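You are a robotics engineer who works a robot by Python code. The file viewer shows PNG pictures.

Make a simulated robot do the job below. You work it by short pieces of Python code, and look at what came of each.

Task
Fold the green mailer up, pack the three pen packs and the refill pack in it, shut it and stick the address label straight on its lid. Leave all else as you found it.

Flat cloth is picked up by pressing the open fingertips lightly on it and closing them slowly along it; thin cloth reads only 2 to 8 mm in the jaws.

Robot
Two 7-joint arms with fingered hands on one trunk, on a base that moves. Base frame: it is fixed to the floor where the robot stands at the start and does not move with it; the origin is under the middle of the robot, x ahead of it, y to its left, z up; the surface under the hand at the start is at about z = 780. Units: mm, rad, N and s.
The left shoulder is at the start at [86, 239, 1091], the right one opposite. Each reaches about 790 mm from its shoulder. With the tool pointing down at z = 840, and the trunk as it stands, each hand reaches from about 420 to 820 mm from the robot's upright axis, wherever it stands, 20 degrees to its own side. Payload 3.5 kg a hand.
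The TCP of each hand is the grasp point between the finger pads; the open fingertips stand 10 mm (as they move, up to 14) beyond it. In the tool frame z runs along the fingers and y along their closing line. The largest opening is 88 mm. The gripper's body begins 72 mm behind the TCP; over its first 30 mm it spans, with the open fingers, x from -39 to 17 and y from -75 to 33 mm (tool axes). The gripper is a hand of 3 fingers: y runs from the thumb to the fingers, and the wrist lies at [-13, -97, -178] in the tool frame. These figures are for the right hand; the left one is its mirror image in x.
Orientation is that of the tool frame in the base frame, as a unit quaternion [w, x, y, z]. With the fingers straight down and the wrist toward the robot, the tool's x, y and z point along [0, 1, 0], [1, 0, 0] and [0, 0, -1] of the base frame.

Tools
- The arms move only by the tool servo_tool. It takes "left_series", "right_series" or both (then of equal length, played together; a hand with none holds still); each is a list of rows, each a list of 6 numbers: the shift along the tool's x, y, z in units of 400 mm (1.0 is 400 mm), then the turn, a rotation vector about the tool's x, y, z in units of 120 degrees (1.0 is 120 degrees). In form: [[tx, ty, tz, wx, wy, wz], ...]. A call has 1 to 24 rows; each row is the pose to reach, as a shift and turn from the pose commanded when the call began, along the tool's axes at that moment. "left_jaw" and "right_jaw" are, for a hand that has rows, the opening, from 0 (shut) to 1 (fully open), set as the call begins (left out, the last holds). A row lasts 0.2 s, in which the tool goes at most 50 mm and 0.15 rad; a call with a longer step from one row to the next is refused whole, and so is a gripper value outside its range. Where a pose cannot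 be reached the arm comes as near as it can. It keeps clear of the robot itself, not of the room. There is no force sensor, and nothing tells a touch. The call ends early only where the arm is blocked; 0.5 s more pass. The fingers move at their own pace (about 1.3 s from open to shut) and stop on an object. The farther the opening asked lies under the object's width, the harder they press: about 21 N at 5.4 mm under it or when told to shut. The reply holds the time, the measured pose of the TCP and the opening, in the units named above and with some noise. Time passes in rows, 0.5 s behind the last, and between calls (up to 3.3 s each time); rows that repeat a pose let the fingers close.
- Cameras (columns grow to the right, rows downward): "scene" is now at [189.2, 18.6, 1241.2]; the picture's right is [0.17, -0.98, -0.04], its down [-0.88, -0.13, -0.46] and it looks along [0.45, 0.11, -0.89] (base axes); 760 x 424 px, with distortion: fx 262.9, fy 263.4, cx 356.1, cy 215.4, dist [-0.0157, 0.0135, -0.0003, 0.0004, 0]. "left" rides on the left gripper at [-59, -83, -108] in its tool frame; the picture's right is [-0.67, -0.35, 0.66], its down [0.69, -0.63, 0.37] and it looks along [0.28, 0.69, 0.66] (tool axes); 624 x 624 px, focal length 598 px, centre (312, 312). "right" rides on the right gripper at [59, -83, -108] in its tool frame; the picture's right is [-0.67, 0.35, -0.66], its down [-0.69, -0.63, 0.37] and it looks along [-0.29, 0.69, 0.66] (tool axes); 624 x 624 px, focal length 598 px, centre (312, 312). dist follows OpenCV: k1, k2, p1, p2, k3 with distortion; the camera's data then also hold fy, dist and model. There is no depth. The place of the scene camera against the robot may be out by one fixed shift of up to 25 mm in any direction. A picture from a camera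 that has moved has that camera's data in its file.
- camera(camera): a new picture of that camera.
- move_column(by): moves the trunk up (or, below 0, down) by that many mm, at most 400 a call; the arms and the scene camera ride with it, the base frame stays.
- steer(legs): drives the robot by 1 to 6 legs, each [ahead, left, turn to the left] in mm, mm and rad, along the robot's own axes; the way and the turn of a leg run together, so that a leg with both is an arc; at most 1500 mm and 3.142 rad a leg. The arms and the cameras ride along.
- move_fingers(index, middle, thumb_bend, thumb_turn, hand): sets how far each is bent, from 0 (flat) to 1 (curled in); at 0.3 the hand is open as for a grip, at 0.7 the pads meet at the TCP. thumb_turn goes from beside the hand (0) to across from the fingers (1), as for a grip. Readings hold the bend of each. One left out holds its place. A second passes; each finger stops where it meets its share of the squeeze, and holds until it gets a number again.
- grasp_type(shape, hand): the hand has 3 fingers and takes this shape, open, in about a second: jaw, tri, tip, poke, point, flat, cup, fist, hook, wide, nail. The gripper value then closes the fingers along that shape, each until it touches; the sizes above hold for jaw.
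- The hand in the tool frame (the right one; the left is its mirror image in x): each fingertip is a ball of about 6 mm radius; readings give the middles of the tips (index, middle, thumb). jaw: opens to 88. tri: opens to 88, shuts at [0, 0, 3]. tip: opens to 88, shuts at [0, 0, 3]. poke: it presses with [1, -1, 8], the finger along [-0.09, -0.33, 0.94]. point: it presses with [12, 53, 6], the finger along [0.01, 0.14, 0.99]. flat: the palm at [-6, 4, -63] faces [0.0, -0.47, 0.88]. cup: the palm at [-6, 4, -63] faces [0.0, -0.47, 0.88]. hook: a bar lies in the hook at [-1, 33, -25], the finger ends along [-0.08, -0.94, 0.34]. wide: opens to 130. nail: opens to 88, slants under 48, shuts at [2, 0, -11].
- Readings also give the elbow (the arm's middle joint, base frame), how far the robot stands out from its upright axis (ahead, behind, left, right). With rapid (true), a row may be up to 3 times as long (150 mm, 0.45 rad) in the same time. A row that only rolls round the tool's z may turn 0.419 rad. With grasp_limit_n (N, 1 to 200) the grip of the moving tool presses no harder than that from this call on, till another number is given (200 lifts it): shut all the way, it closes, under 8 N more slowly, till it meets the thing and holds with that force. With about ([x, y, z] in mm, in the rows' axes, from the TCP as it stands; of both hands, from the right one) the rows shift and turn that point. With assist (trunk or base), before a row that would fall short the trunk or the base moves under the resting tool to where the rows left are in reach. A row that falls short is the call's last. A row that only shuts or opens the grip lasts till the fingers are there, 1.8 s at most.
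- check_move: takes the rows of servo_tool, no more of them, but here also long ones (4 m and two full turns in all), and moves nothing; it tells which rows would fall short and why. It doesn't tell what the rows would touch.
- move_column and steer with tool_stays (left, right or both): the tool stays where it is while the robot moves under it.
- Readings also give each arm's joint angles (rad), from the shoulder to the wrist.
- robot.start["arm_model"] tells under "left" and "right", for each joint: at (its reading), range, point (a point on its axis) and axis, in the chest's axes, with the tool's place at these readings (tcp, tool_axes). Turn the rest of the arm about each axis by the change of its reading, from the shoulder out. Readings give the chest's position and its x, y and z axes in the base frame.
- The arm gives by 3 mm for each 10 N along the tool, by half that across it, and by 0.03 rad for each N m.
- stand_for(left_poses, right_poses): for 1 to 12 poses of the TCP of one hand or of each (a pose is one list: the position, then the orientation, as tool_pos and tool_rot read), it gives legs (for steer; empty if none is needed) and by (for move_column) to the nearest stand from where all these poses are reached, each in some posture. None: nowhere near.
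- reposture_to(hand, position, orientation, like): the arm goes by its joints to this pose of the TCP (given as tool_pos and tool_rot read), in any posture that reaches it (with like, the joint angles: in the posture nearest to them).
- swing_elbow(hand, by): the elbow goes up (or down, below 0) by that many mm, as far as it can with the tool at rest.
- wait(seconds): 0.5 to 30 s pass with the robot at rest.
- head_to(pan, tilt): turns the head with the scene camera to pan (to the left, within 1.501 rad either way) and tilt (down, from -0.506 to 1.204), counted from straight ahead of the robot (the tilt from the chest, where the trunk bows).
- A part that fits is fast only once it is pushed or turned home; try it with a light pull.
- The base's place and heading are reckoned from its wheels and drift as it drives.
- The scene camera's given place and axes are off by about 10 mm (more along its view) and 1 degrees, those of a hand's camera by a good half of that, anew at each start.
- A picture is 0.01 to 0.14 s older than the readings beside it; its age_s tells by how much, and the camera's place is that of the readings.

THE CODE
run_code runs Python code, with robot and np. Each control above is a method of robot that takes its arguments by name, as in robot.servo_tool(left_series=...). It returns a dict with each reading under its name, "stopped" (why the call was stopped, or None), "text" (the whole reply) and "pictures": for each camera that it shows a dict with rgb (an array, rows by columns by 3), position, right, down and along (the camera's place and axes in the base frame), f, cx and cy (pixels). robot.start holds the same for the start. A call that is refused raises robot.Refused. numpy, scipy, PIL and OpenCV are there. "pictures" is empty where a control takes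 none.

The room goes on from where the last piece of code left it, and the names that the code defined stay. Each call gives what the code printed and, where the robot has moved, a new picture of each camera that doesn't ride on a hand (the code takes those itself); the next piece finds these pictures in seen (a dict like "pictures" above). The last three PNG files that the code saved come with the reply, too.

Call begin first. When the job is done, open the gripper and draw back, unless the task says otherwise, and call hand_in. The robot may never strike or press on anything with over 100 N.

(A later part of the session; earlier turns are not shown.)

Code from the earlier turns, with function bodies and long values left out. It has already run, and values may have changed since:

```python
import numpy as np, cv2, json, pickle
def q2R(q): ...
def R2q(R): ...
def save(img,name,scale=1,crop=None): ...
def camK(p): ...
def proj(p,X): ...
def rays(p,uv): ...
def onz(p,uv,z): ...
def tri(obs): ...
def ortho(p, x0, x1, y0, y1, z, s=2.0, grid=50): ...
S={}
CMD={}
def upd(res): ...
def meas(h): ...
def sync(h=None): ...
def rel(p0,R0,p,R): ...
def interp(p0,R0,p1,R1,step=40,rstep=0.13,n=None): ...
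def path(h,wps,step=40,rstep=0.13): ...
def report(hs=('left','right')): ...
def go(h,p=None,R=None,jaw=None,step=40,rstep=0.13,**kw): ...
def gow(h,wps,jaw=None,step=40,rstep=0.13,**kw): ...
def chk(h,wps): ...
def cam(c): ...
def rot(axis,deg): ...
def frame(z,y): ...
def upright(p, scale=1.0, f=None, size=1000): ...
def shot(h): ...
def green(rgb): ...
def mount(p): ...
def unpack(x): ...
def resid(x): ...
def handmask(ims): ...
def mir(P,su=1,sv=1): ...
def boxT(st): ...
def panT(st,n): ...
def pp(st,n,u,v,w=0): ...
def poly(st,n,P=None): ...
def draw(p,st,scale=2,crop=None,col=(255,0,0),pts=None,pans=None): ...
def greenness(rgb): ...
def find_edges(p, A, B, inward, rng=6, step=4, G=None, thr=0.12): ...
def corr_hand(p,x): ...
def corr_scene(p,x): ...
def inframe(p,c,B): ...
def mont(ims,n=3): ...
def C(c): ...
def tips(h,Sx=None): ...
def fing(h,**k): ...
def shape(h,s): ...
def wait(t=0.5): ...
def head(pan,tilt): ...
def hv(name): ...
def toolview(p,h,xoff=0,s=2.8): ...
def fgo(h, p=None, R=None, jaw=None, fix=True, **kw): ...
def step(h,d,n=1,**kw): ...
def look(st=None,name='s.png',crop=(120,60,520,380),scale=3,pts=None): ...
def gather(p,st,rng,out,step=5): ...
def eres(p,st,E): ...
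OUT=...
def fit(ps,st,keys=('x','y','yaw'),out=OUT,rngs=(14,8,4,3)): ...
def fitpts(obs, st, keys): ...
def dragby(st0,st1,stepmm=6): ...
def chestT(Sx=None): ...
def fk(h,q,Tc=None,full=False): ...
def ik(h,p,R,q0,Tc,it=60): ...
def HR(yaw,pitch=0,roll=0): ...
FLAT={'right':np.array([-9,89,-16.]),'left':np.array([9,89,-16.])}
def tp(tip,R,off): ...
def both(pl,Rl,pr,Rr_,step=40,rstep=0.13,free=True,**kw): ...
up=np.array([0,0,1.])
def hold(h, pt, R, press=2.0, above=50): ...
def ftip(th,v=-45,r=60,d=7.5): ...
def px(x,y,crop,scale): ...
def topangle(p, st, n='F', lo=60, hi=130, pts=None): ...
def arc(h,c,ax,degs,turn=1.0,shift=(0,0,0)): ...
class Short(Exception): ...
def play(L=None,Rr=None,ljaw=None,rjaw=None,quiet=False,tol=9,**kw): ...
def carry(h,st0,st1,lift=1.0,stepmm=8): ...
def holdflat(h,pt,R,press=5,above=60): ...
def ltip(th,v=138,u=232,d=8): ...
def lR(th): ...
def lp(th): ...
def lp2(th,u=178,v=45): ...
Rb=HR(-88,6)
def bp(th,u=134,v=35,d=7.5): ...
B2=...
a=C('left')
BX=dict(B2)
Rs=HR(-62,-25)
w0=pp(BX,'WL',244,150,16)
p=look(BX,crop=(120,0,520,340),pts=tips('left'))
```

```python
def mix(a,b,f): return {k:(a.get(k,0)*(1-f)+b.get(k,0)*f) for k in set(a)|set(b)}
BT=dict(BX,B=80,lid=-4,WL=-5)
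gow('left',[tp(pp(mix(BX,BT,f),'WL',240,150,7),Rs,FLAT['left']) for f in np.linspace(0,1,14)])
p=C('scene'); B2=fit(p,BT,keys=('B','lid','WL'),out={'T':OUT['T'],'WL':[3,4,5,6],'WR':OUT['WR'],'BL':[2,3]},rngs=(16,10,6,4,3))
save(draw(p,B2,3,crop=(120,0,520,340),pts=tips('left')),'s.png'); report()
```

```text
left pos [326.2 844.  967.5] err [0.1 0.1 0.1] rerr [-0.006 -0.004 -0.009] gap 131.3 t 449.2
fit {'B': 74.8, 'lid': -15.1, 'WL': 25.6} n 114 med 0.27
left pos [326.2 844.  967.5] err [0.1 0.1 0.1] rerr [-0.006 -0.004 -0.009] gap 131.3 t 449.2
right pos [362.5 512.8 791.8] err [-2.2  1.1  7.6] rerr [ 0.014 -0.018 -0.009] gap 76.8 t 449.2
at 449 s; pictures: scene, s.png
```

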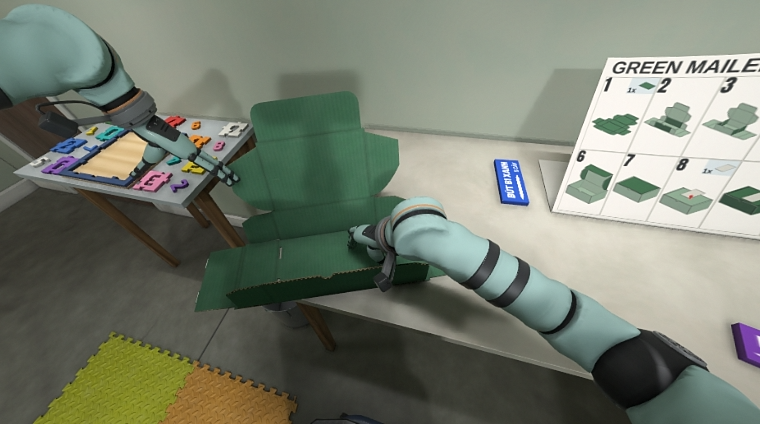

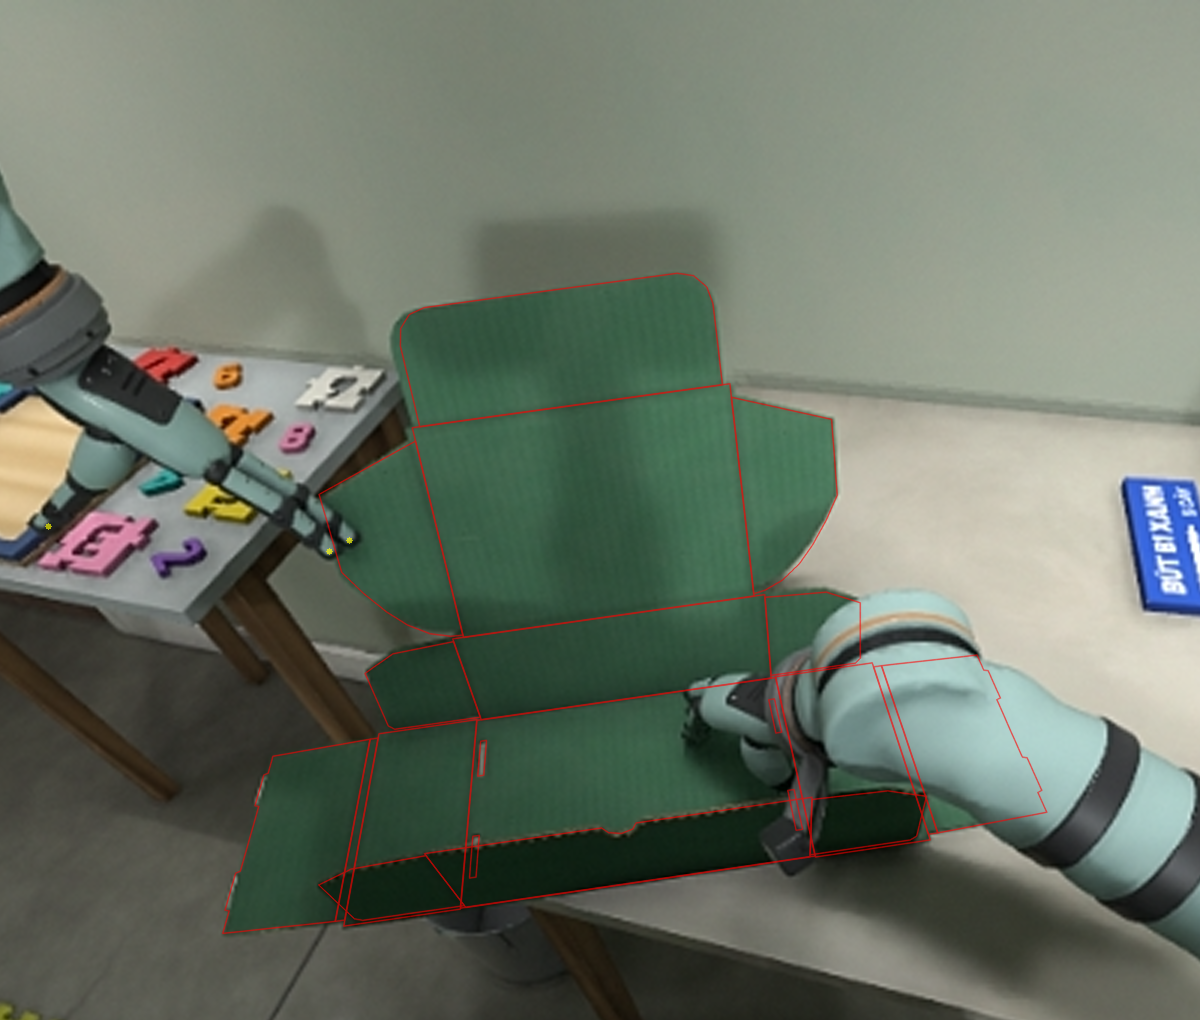

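```python
wait(5)
gow('left',[tp(pp(mix(BX,BT,f),'WL',240,150,7+8*(1-f)),Rs,FLAT['left']) for f in np.linspace(1,0,8)])
wait(1)
O4={'T':OUT['T'],'WL':[3,4,5,6],'WR':OUT['WR'],'BL':[2,3]}
p=C('scene'); B2=fit(p,dict(BX,B=90,lid=-5,WL=38),keys=('B','lid','WL'),out=O4,rngs=(16,10,6,4,3))
save(draw(p,B2,3,crop=(120,0,520,340),pts=tips('left')),'s.png'); report()
```

```text
left pos [247.4 780.7 961.4] err [-0.1 -0.4  0.2] rerr [-0.006 -0.005 -0.008] gap 132.0 t 458.4
fit {'B': 69.7, 'lid': 7.9, 'WL': 35.8} n 129 med 0.34
left pos [247.7 780.9 961.4] err [ 0.2 -0.2  0.2] rerr [-0.008 -0.001 -0.007] gap 132.0 t 459.4
right pos [362.5 512.8 791.8] err [-2.2  1.1  7.6] rerr [ 0.017 -0.021 -0.007] gap 76.6 t 459.4
at 460 s; pictures: scene, s.png
```

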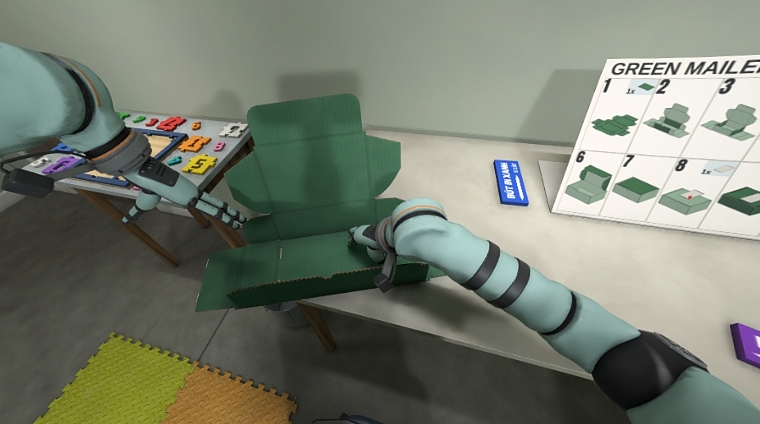

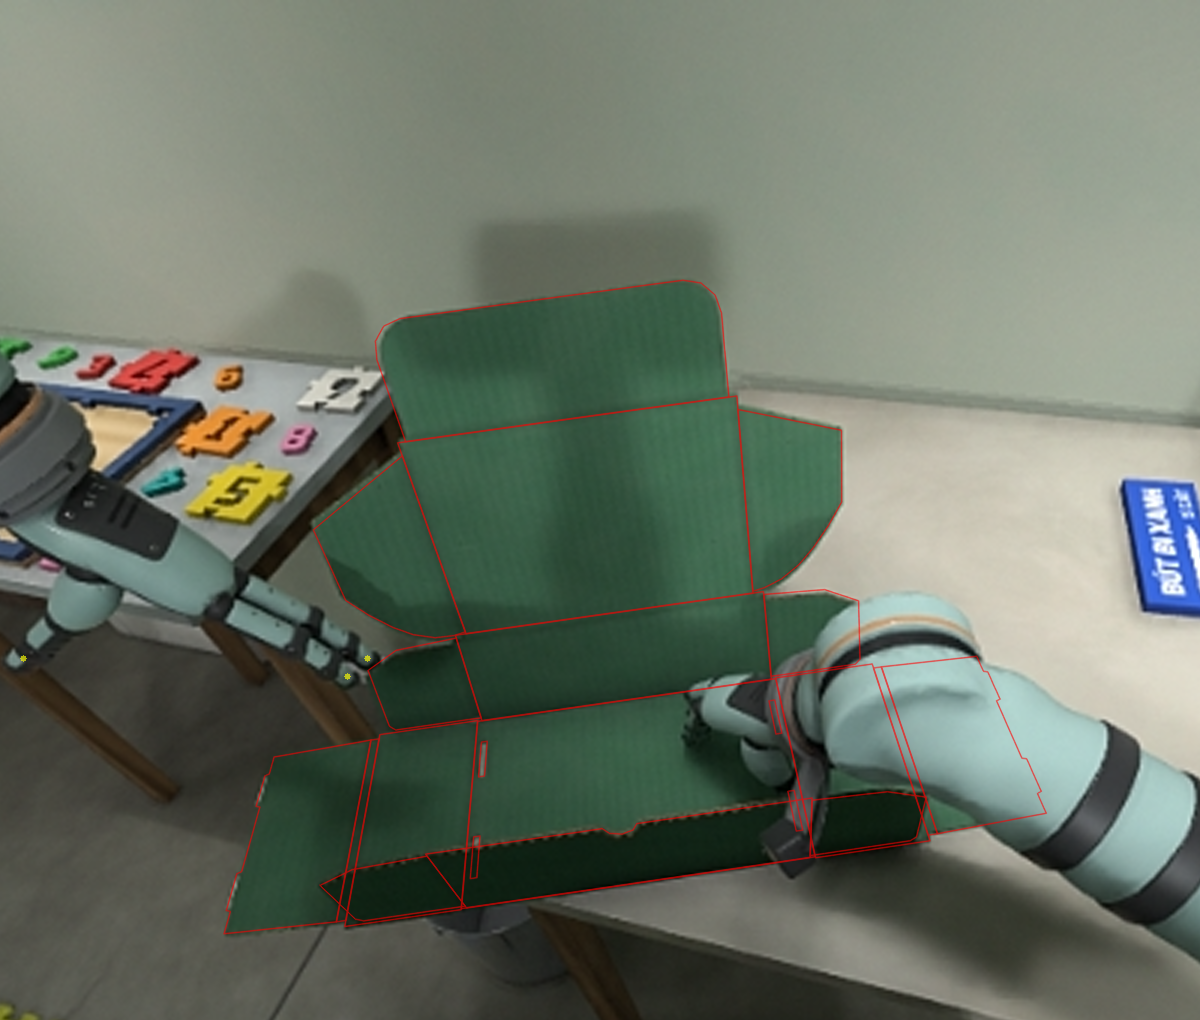

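```python
BX=dict(B2)
fgo('left',[300,900,960],HR(-65,5),fix=False); shape('left','jaw')
wait(0.5)
a=C('left'); p=C('scene')
save(draw(a,BX,1.5),'b.png')
```

```text
left pos [299.3 899.  962.4] err [-0.7 -1.   2.4] rerr [-0.001  0.001  0.002] gap 131.9 t 463.1
at 465 s; pictures: scene, b.png
```

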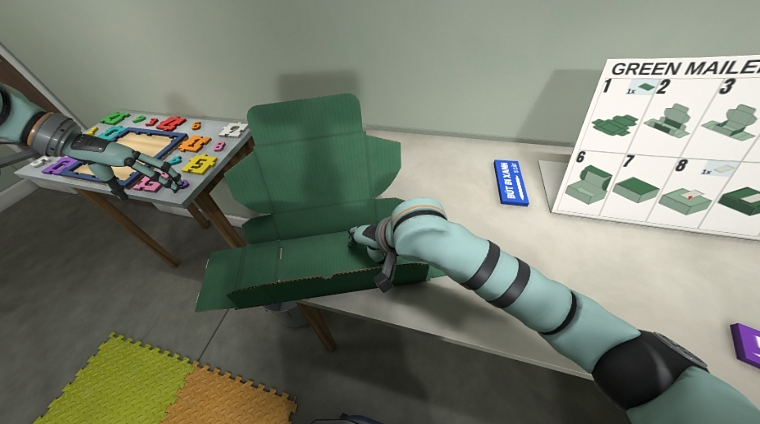

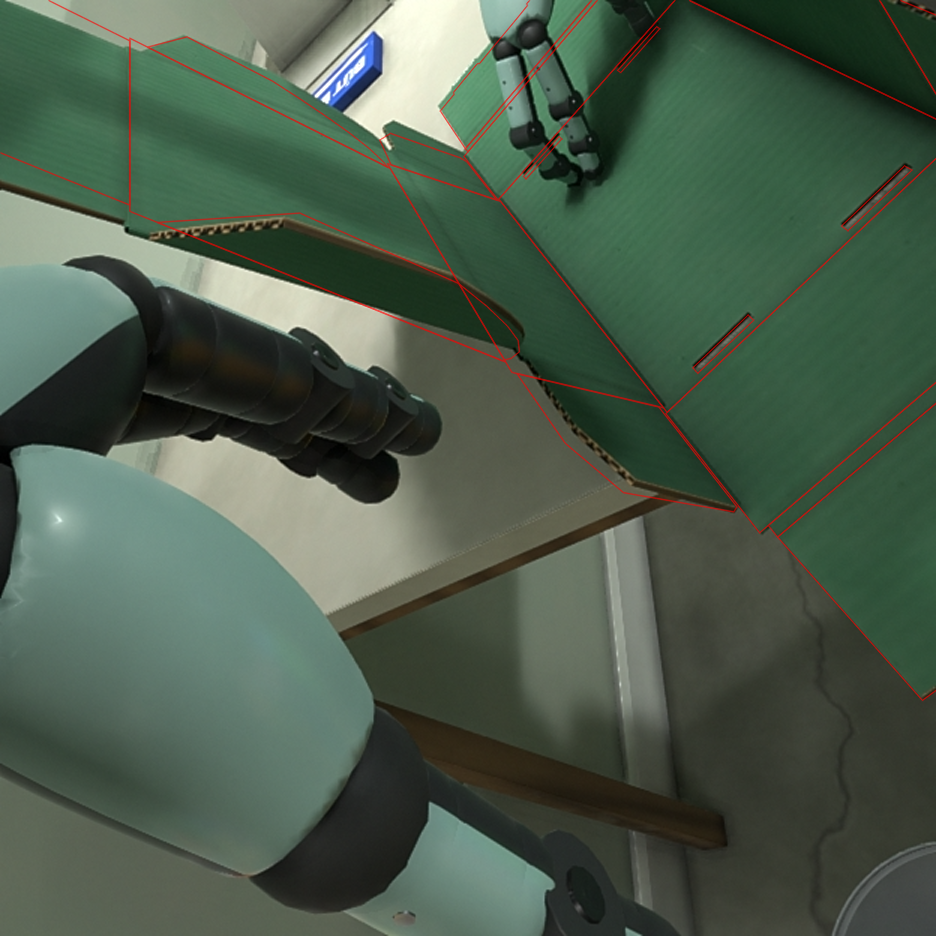

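```python
def q(x,y,s=1.5): return ((x+.5)/s-.5,(y+.5)/s-.5)
BX=fitpts([(a,'BL',131,181.7,q(634,481)),(a,'lid',294.5,104.6,q(127,228)),(a,'WL',263.3,169.7,q(287,220)),(a,'BR',131,-181.7,q(392,122)),(a,'WR',263.3,-169.7,q(185,37))],BX,('B','lid','WL'))
def wpose(st,u=243,v=148):
    T=panT(st,'WL'); return pp(st,'WL',u,v,-1), frame(-T[:3,0],-T[:3,2])
g,Rg=wpose(BX); print(g,Rg)
BT=dict(BX,WL=-22)
chk('left',[(g-Rg[:,2]*55,Rg),(g,Rg),wpose(BT)])
```

```text
fit {'B': 75.5, 'lid': -2.3, 'WL': 33.9} res [-1.4 -1.2 -1.6 -4.7 -1.9 -0.2  1.1  1.6  0.1  0.8]
[371.13  758.934 950.772] [[-0.829  0.493 -0.264]
 [ 0.535  0.836 -0.119]
 [ 0.162 -0.24  -0.957]]
every row is in reach
left fingertips at the last pose, as now bent (base frame): [[453.0, 775.0, 924.0], [452.0, 789.0, 922.0], [357.0, 777.0, 952.0]]
at 467 s; pictures: scene
```

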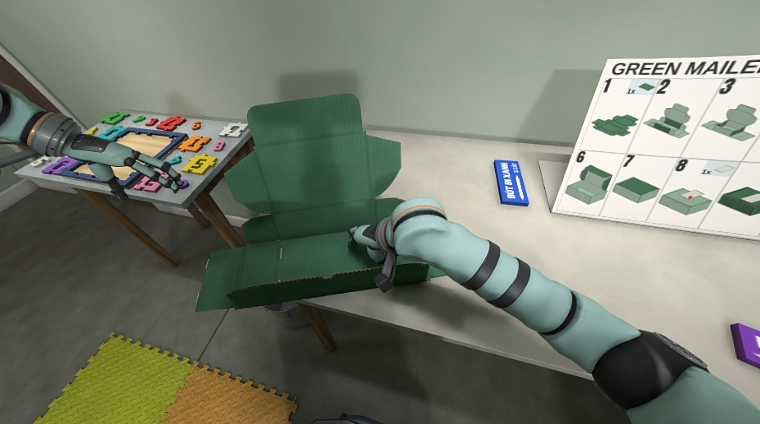

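```python
fgo('left',[330,860,1050],HR(-20,0),jaw=0.5,fix=False)
fgo('left',g-Rg[:,2]*70,Rg)
fgo('left',g,Rg,step=15)
go('left',jaw=0,grasp_limit_n=25)
play(L=[wpose(mix(BX,BT,f)) for f in np.linspace(0,1,15)][1:])
p=look(BT,'a.png',crop=(120,0,520,340))
wait(5)
play(L=[wpose(dict(BX,WL=w)) for w in (-16,-10,-5)])
go('left',jaw=0.5); step('left',-CMD['left'][1][:,2]*70,n=3)
fgo('left',[330,860,1050],HR(-20,0),fix=False)
fgo('left',[300,900,960],HR(-65,5),fix=False); wait(0.5)
a=C('left'); save(draw(a,dict(BX,WL=-5),1.5),'b.png')
```

```text
left pos [ 331.2  860.9 1048.9] err [ 1.2  0.9 -1.1] rerr [ 0.003 -0.008  0.001] gap 43.7 t 470.8
left pos [ 388.6  768.7 1018.5] err [-1.   1.4  0.7] rerr [-0.007 -0.01   0.006] gap 43.7 t 474.3
left pos [371.3 759.4 951.5] err [0.2 0.5 0.7] rerr [-0.001  0.003 -0.002] gap 43.7 t 475.9
left pos [371.3 759.  951.8] err [0.2 0.1 1. ] rerr [ 0.001  0.002 -0.004] gap 0.0 t 478.0
left pos [404.1 779.5 939.3] err [-1.1  1.5  0.3] rerr [ 0.001 -0.004 -0.007] gap 0.0 t 481.5
left pos [394.6 776.7 941. ] err [ 1.6  0.6 -1.6] rerr [ 0.003  0.    -0.001] gap 0.0 t 488.4
left pos [394.9 776.6 940.7] err [ 1.9  0.5 -1.9] rerr [ 0.004  0.002 -0.006] gap 43.1 t 490.2
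left pos [ 330.5  857.1 1049.7] err [ 0.5 -2.9 -0.3] rerr [ 0.003 -0.005  0.001] gap 43.6 t 493.4
left pos [299.3 901.4 960.8] err [-0.7  1.4  0.8] rerr [-0.004  0.006 -0.005] gap 43.6 t 496.1
at 497 s; pictures: scene, a.png, b.png
```

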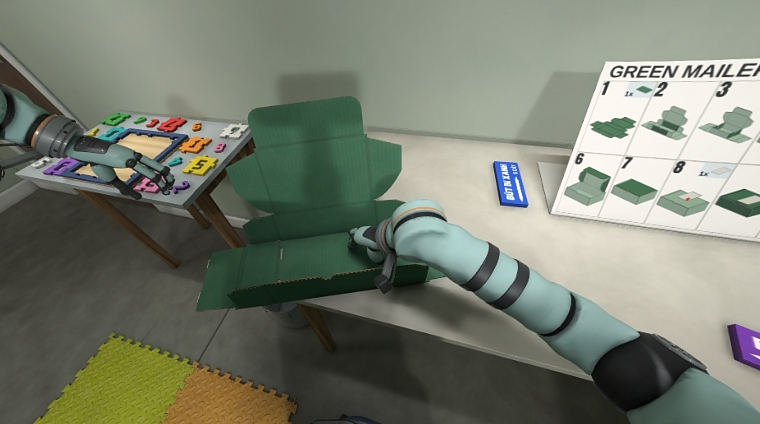

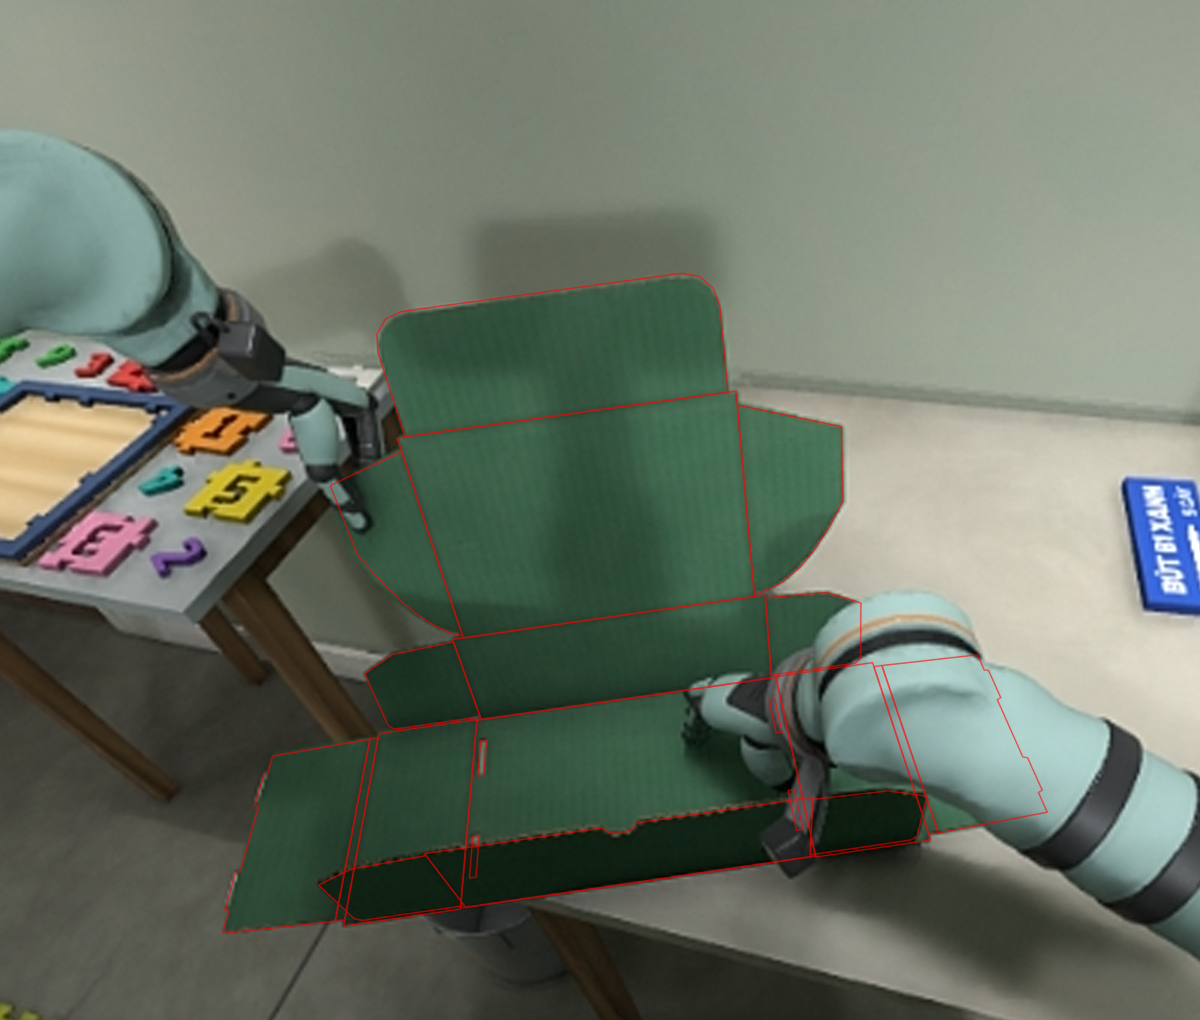

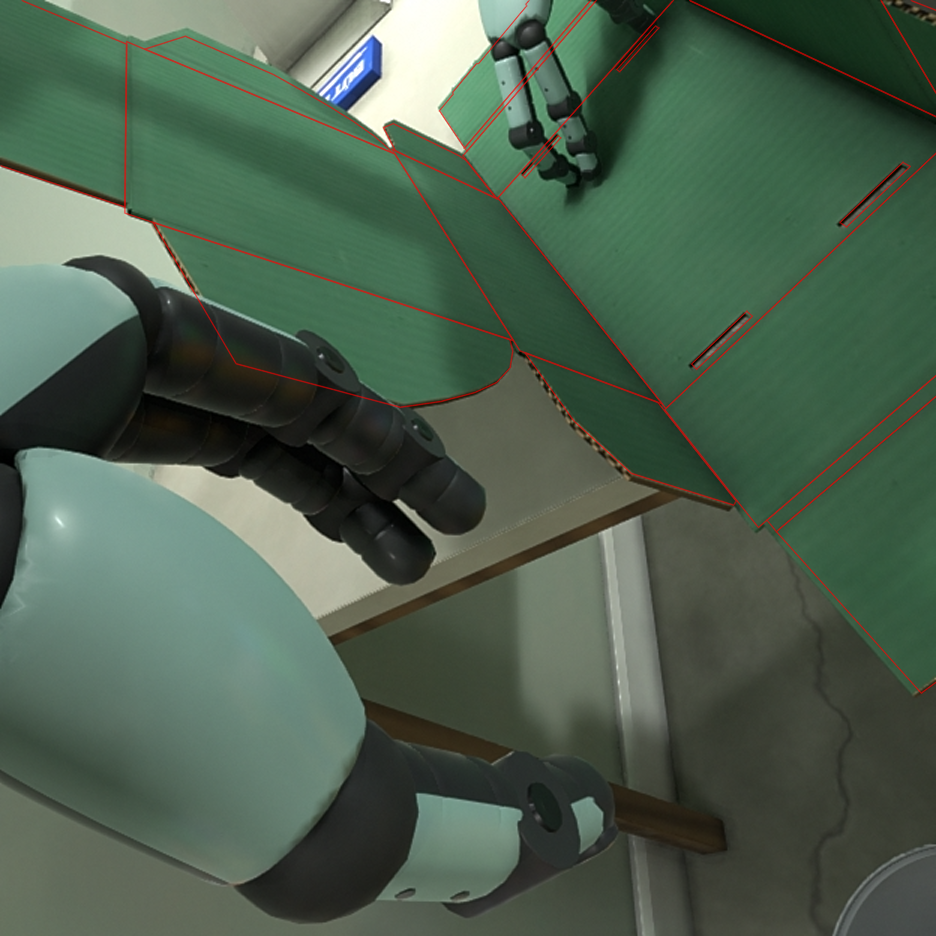

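```python
BX['WL']=-5
fing('left',index=0,middle=0,thumb_bend=0,thumb_turn=1)
def bp(th,u=134,v=35,d=7.5): return tp(pp(dict(BX,B=th),'B',u,v,-d),Rb,FLAT['left'])
P,_=bp(50)
fgo('left',P+[-10,190,90],Rb,fix=False)
fgo('left',P+[-10,150,10],Rb,fix=False)
fgo('left',*bp(55),step=20)
gow('left',[bp(t) for t in list(range(66,108,4))+[109]])
p=C('scene'); B2=fit(p,dict(BX,B=114,lid=1),keys=('B','lid'),out={k:OUT[k] for k in('T','WL')},rngs=(16,10,6,4,3))
wait(8)
gow('left',[bp(t) for t in range(104,59,-6)])
wait(1)
p=C('scene'); a=C('left'); B2=fit(p,dict(BX,B=88,lid=0),keys=('B','lid'),out={k:OUT[k] for k in('T','WL','WR','BL')},rngs=(12,8,6,4,3))
save(draw(p,B2,3,crop=(120,0,520,340),pts=tips('left')),'s.png')
save(draw(a,B2,1.3),'b.png')
```

```text
left hand would fall short: row 4 (row 4: the arm is stretched; short by 21.0 mm and 0.052 rad; the last pose is in reach with the trunk moved by -100.0 mm; with assist the robot looks for a place from which the rows are in reach)
left fingertips at the last pose, as now bent (base frame): [[406.0, 880.0, 904.0], [424.0, 875.0, 903.0], [408.0, 1012.0, 886.0]]
Traceback (most recent call last):
  File "code61", line 6, in <module>
    fgo('left',P+[-10,190,90],Rb,fix=False)
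    ~~~^^^^^^^^^^^^^^^^^^^^^^^^^^^^^^^^^^^^
Short: would fall short; nothing moved in this call
at 498 s; pictures: scene
```

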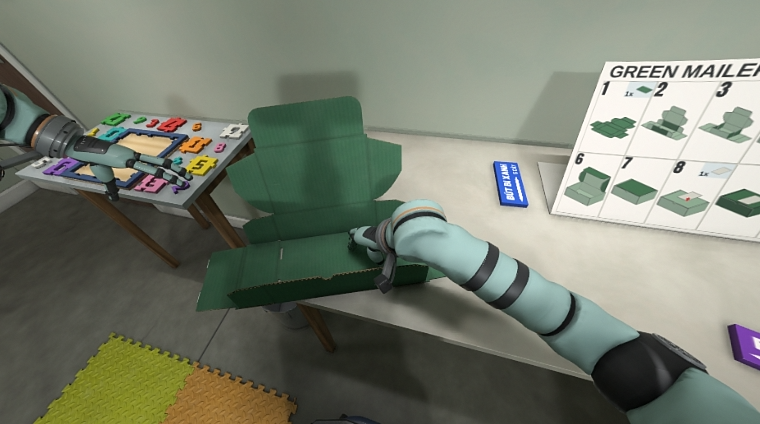

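```python
def bw(u,v,h,R): return tp(pp(BX,'base',u,v,h),R,FLAT['left'])
sync('left')
gow('left',[bw(110,235,130,HR(-66,6)),bw(122,225,55,HR(-66,6)),bw(130,150,52,HR(-76,6)),bw(122,60,50,Rb)],step=25)
fgo('left',*bp(58),step=20)
gow('left',[bp(t) for t in list(range(66,108,4))+[109]])
p=C('scene'); B2=fit(p,dict(BX,B=114,lid=1),keys=('B','lid'),out={k:OUT[k] for k in('T','WL')},rngs=(16,10,6,4,3))
wait(8)
gow('left',[bp(t) for t in range(104,59,-6)])
wait(1)
p=C('scene'); a=C('left'); B2=fit(p,dict(BX,B=88,lid=0),keys=('B','lid'),out={k:OUT[k] for k in('T','WL','WR','BL')},rngs=(12,8,6,4,3))
save(draw(p,B2,3,crop=(120,0,520,340),pts=tips('left')),'s.png')
save(draw(a,B2,1.3),'b.png')
```

```text
left pos [416.  781.5 806.2] err [ 1.4  0.  -0.3] rerr [ 0.009 -0.002  0.001] gap 132.2 t 501.6
left pos [415.5 754.2 804. ] err [-0.6 -0.5  0.9] rerr [-0.001 -0.006  0.005] gap 134.0 t 503.4
left pos [370.4 733.1 816.4] err [ 0.2 -0.8  1. ] rerr [-0.005 -0.002 -0.001] gap 129.4 t 506.3
fit {'B': 114.7, 'lid': -0.7} n 93 med 0.19
left pos [412.5 753.7 806.5] err [-0.6  0.4  0.8] rerr [-0.001 -0.002 -0.005] gap 132.7 t 516.8
fit {'B': 93.6, 'lid': 2.0} n 141 med 0.24
at 518 s; pictures: scene, s.png, b.png
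```

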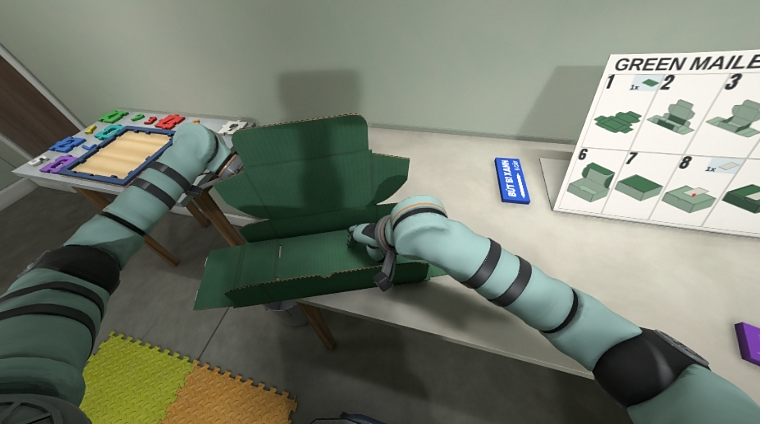

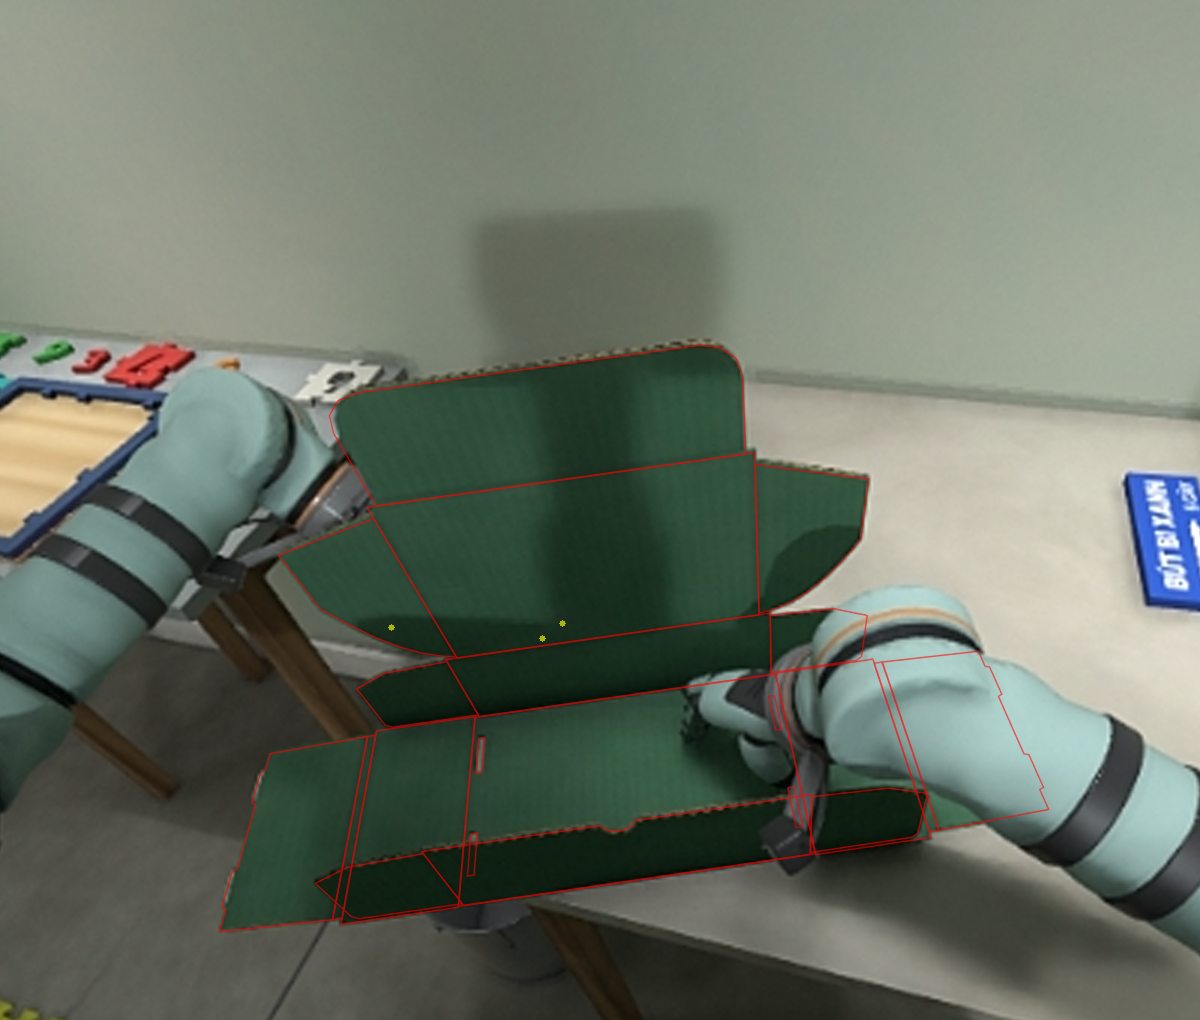

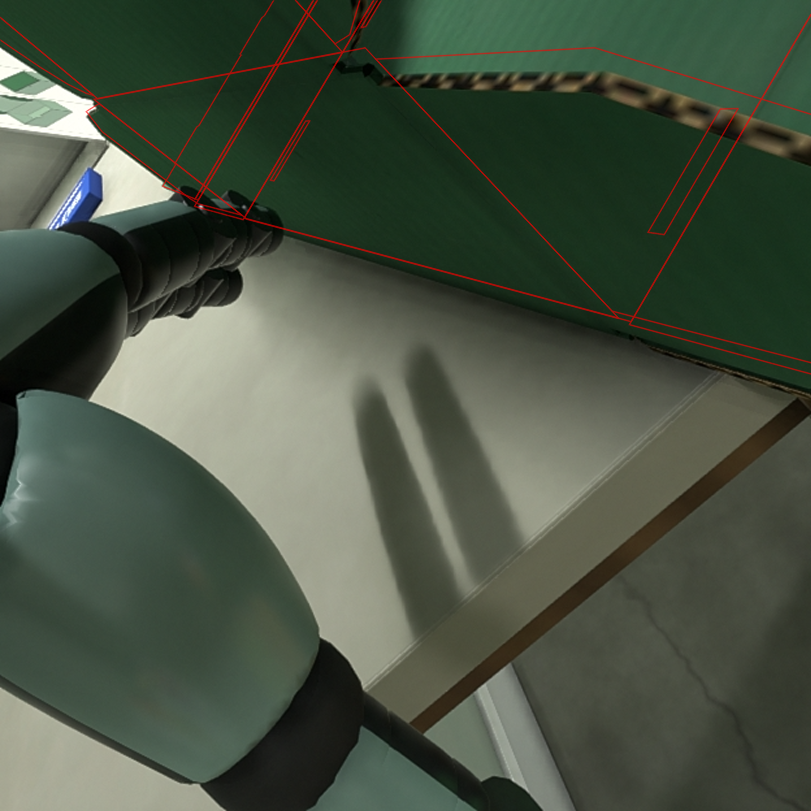

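```python
BX=dict(B2,B=92.5,lid=3)
lib9=r'''
def touch(h,st,n,u,v,R,side=-1,d=8.0,which=(0,1),tipsT=None):
    # pose that puts the fingertips (mean) at (u,v) of panel n, the nearer one just touching; side -1 = outer face
    T=panT(st,n); nrm=T[:3,2]*side; F=np.array(S[h+'_fingertips'] if tipsT is None else tipsT,float)[list(which)]@R.T
    m=F.mean(0); off=((F-m)@nrm).min()
    return (pp(st,n,u,v)+nrm*((d if side<0 else d-2)-off)-m,R)
def mix(a,b,f): return {k:(a.get(k,0)*(1-f)+b.get(k,0)*f) for k in set(a)|set(b)}
def px(x,y,crop,scale): return ((x+0.5)/scale-0.5+crop[0],(y+0.5)/scale-0.5+crop[1])
def q(x,y,s=1.5): return ((x+.5)/s-.5,(y+.5)/s-.5)
def bw(h,u,v,z,R,st=None): return tp(pp(st or BX,'base',u,v,z),R,FLAT[h])
def tobox(X,st=None):
    T=np.linalg.inv(boxT(st or BX)); return np.atleast_2d(X)@T[:3,:3].T+T[:3,3]
'''
open('lib9.py','w').write(lib9); exec(lib9)
Re=HR(-70,5)
sync('left')
gow('left',[bw('left',128,120,50,HR(-80,6)),bw('left',128,175,45,Re)],step=25)
shape('left','flat'); wait(0.5)
def ep(th): return touch('left',dict(BX,BL=th),'BL',103,160,Re)
fgo('left',*ep(-12),step=15); print(tobox(tips('left')))
gow('left',[ep(t) for t in range(-5,61,6)])
p=look(dict(BX,BL=60),'a.png',crop=(150,120,430,330),scale=4,pts=tips('left'))
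gow('left',[ep(t) for t in range(66,115,6)])
p=look(dict(BX,BL=114),'s.png',crop=(150,120,430,330),scale=4,pts=tips('left'))
```

```text
left pos [345.5 880.5 803.2] err [-0.9 -0.6  0.2] rerr [ 0.002 -0.     0.005] gap 133.0 t 522.1
left pos [339.8 850.8 785.1] err [ 0.5 -0.1 -0. ] rerr [ 0.002 -0.002  0.001] gap 0.0 t 524.8
[[ 91.556 159.225  31.29 ]
 [109.78  150.732  28.146]
 [ 69.691 195.739  45.686]]
left pos [287.7 819.9 783.8] err [0.5 1.1 1.3] rerr [-0.007  0.007  0.013] gap 80.4 t 527.7
left pos [288.3 776.2 784.6] err [0.1 1.9 1.2] rerr [-0.005  0.005  0.011] gap 0.0 t 530.0
at 530 s; pictures: scene, a.png, s.png
```

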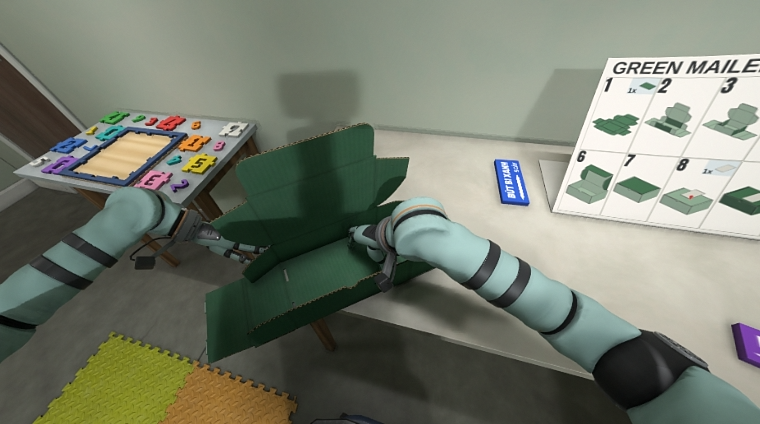

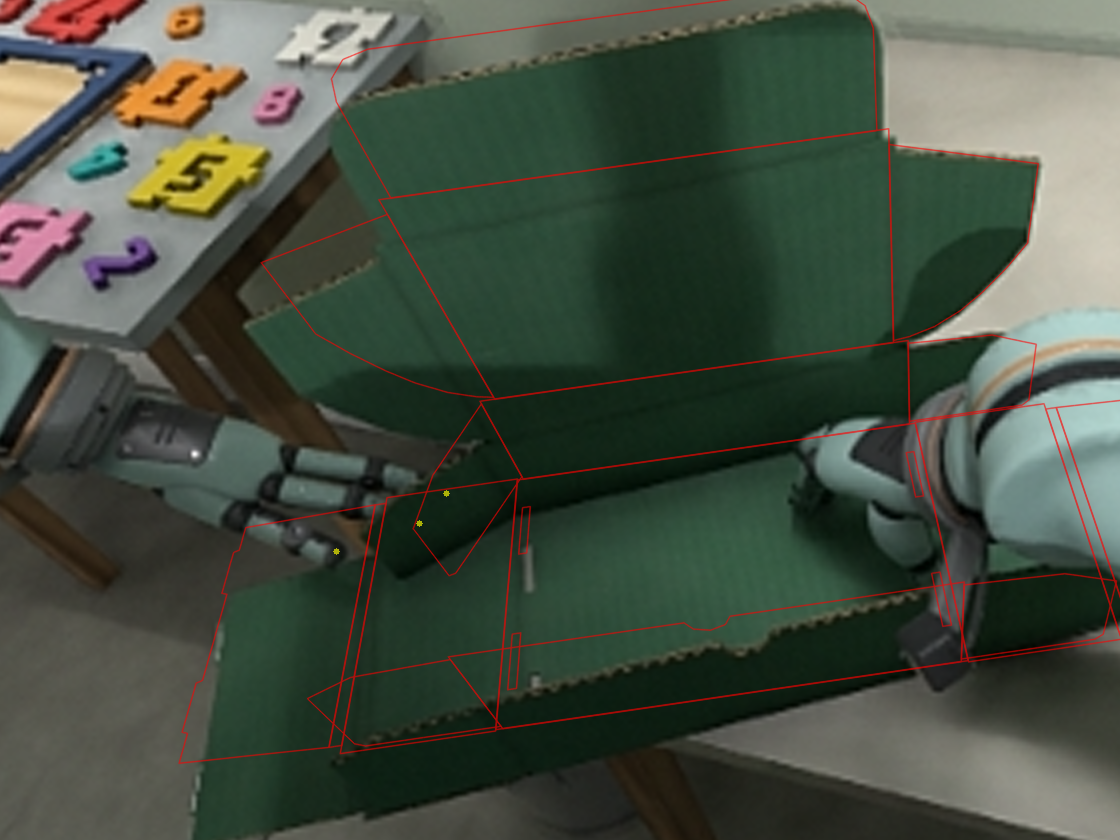

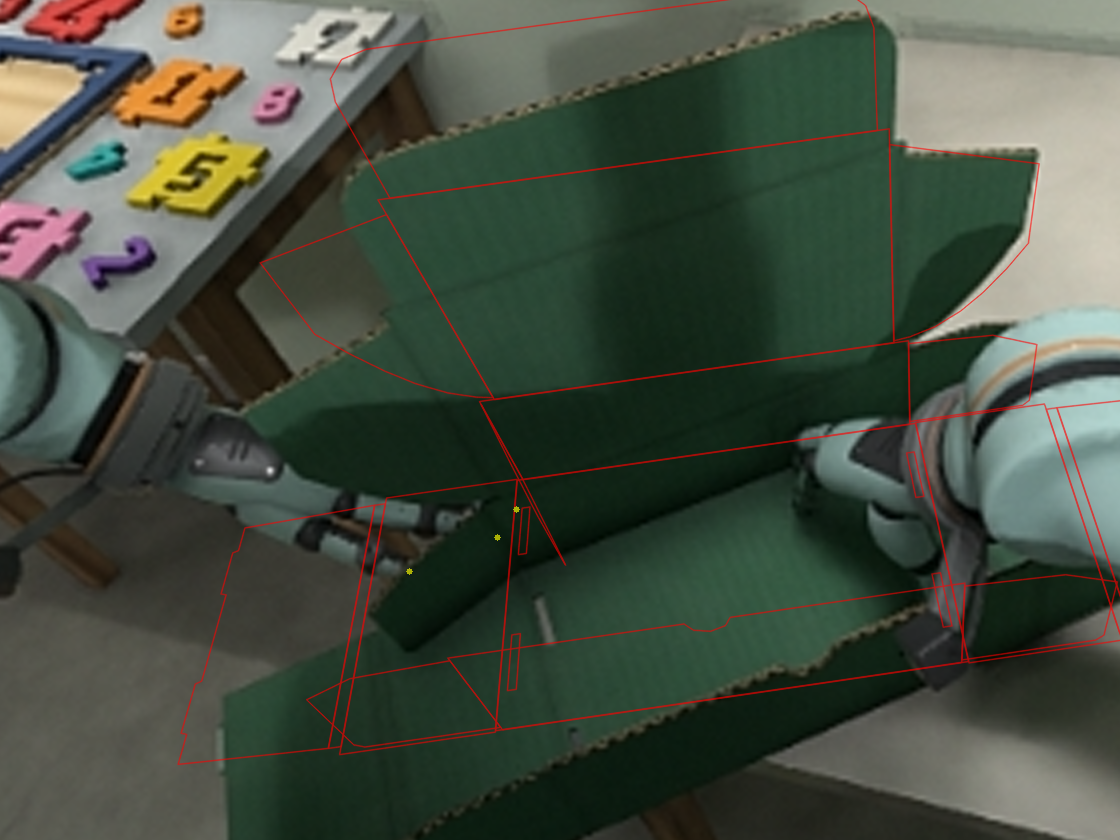

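```python
report(); print(tips('right'),S['right_bend'])
a0=C('left')
step('left',[25,35,0],n=4); wait(0.5)
p=C('scene'); a=C('left')
cr=(150,120,430,330)
B2=fitpts([(p,'T',294.5,104.6,px(385,315,cr,4)),(p,'T',294.5,-104.6,px(903,143,cr,4)),(p,'base',39,109,px(543,620,cr,4)),(p,'IL',68,271.3,px(224,696,cr,4)),(p,'F',-140,0,px(810,672,cr,4))],dict(BX,yaw=40),('x','y','yaw'))
B2=fit(p,dict(B2,BL=15),keys=('x','y','yaw','B','lid'),out={k:OUT[k] for k in('T','WL','WR','IL','SL')},rngs=(12,8,6,4,3))
save(draw(p,B2,3,crop=(150,80,500,390)),'s.png')
save(np.hstack([draw(a0,B2,1.3),draw(a,B2,1.3)]),'b.png')
```

```text
left pos [288.3 776.2 784.6] err [0.1 1.9 1.2] rerr [-0.005  0.005  0.011] gap 0.0 t 530.0
right pos [361.7 515.2 790.4] err [-3.   3.5  6.2] rerr [ 0.016 -0.018 -0.004] gap 81.4 t 530.0
[[378.887 558.359 788.506]
 [394.529 556.42  788.964]
 [336.729 471.214 788.336]] [0.32, 0.29, 0.35, 0.97]
fit {'x': 321.1, 'y': 556.4, 'yaw': 39.2} res [-0.7 -3.8 -0.2 -1.7  1.1  1.2 -0.1 -0.2  0.2  1.8]
fit {'x': 325.6, 'y': 559.5, 'yaw': 41.0, 'B': 95.5, 'lid': 0.7} n 190 med 0.24
at 534 s; pictures: scene, s.png, b.png
```

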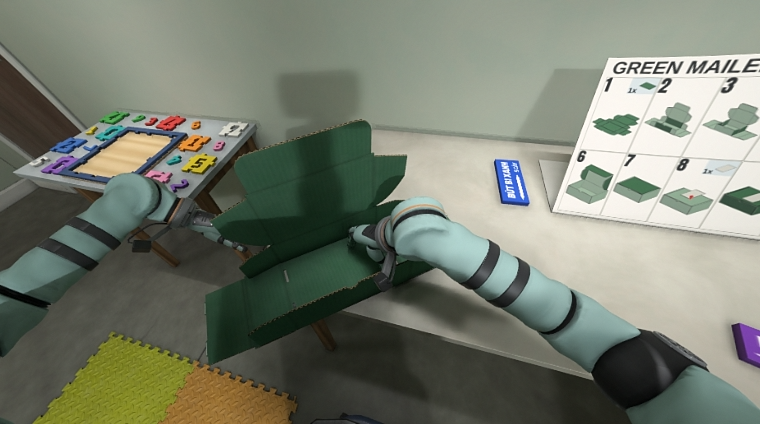

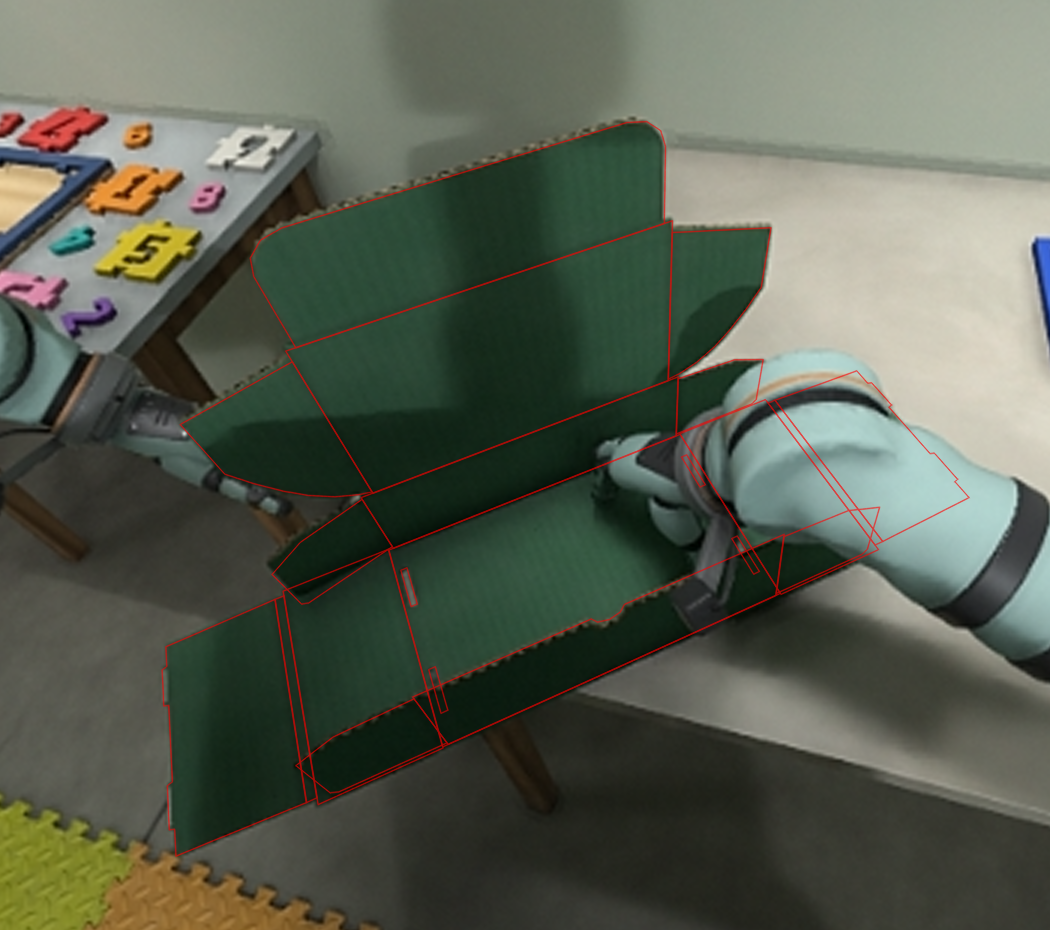

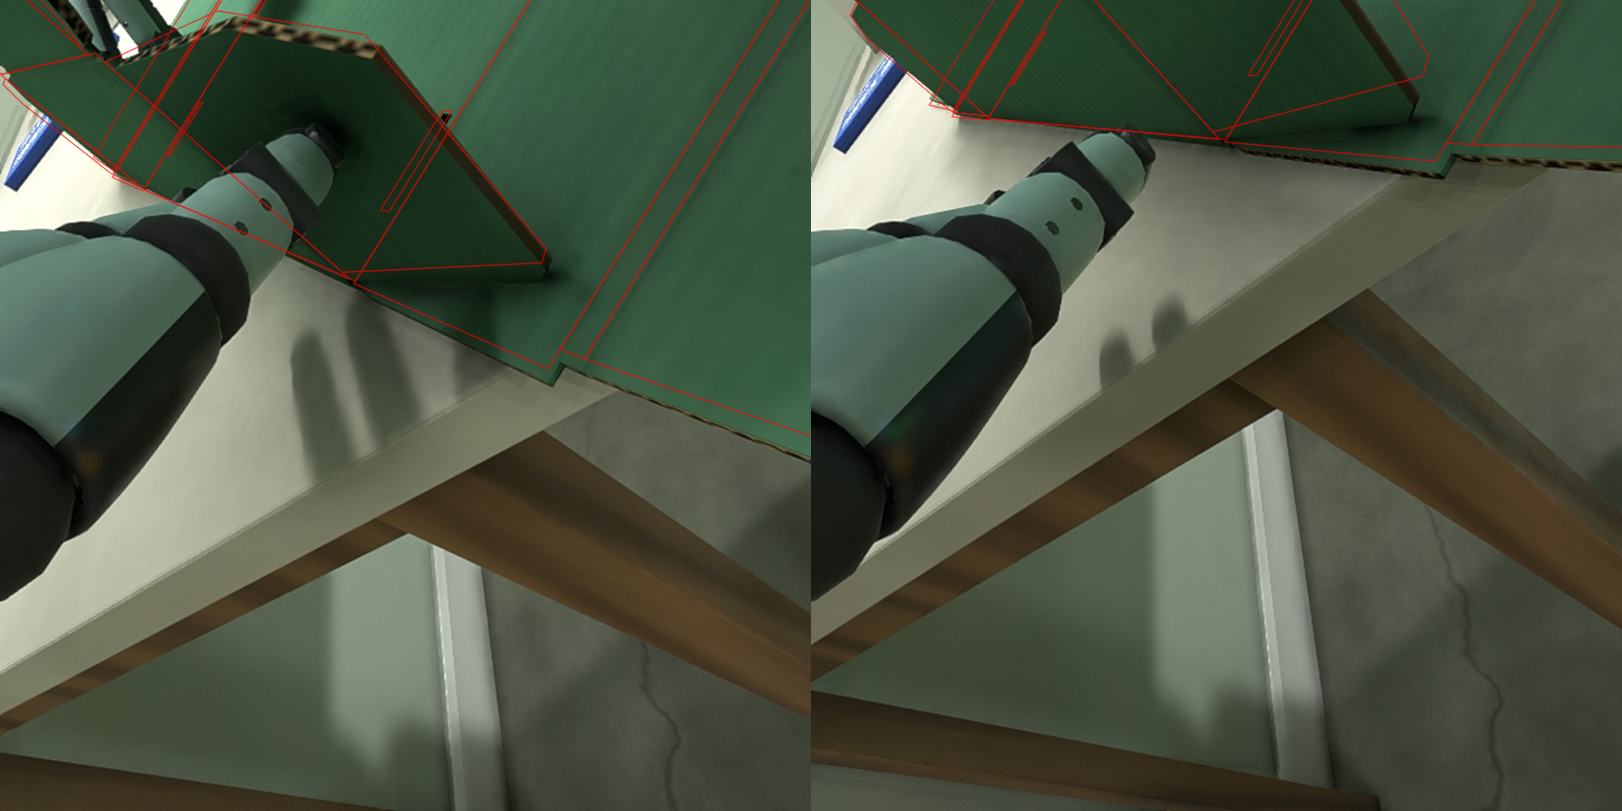

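```python
BX=dict(B2,BL=9)
sync('left'); gow('left',[(CMD['left'][0]+[-50,90,20],None),(CMD['left'][0]+[-50,100,150],None)],step=25)
sync('right'); step('right',[-8,-5,95],n=5)
Rp=HR(BX['yaw'],-5)
g=pp(BX,'F',-122,-45,0)
fgo('right',g+up*70,Rp,jaw=0.5)
fgo('right',g,Rp,step=15)
go('right',jaw=0,grasp_limit_n=25); wait(0.5)
B1=dict(BX,x=345,y=530,yaw=20); carry('right',BX,B1)
BT=dict(BX,x=342,y=487,yaw=-1); carry('right',B1,BT)
head(0.2,0.7)
p=C('scene'); O5={k:OUT[k] for k in('T','WL','WR','IL','SL')}
BX=fit(p,dict(BT,yaw=2),out=O5,rngs=(20,14,8,4,3))
save(draw(p,BX,3,crop=(150,60,550,380)),'s.png')
```

```text
left pos [263.6 911.9 933. ] err [-0.8  0.9  0.2] rerr [ 0.003 -0.004  0.002] gap 0.0 t 539.1
right pos [298.2 476.8 899. ] err [-1.4 -0.5 -0.4] rerr [ 0.001 -0.001  0.004] gap 43.3 t 542.4
right pos [299.  477.9 828.4] err [-0.6  0.6 -1. ] rerr [-0.003 -0.001  0.006] gap 43.3 t 544.6
right pos [299.2 478.  828.3] err [-0.4  0.7 -1.1] rerr [-0.003 -0.001  0.006] gap 0.0 t 546.9
right pos [290.7 461.7 829.1] err [-0.7 -0.9 -0.3] rerr [ 0.003 -0.002  0.001] gap 0.0 t 550.0
right pos [267.1 443.  829.3] err [-0.7 -0.3 -0.1] rerr [-0.002 -0.004  0.002] gap 0.0 t 552.7
fit {'x': 342.6, 'y': 489.1, 'yaw': 3.1} n 120 med 0.35
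at 554 s; pictures: scene, s.png
```

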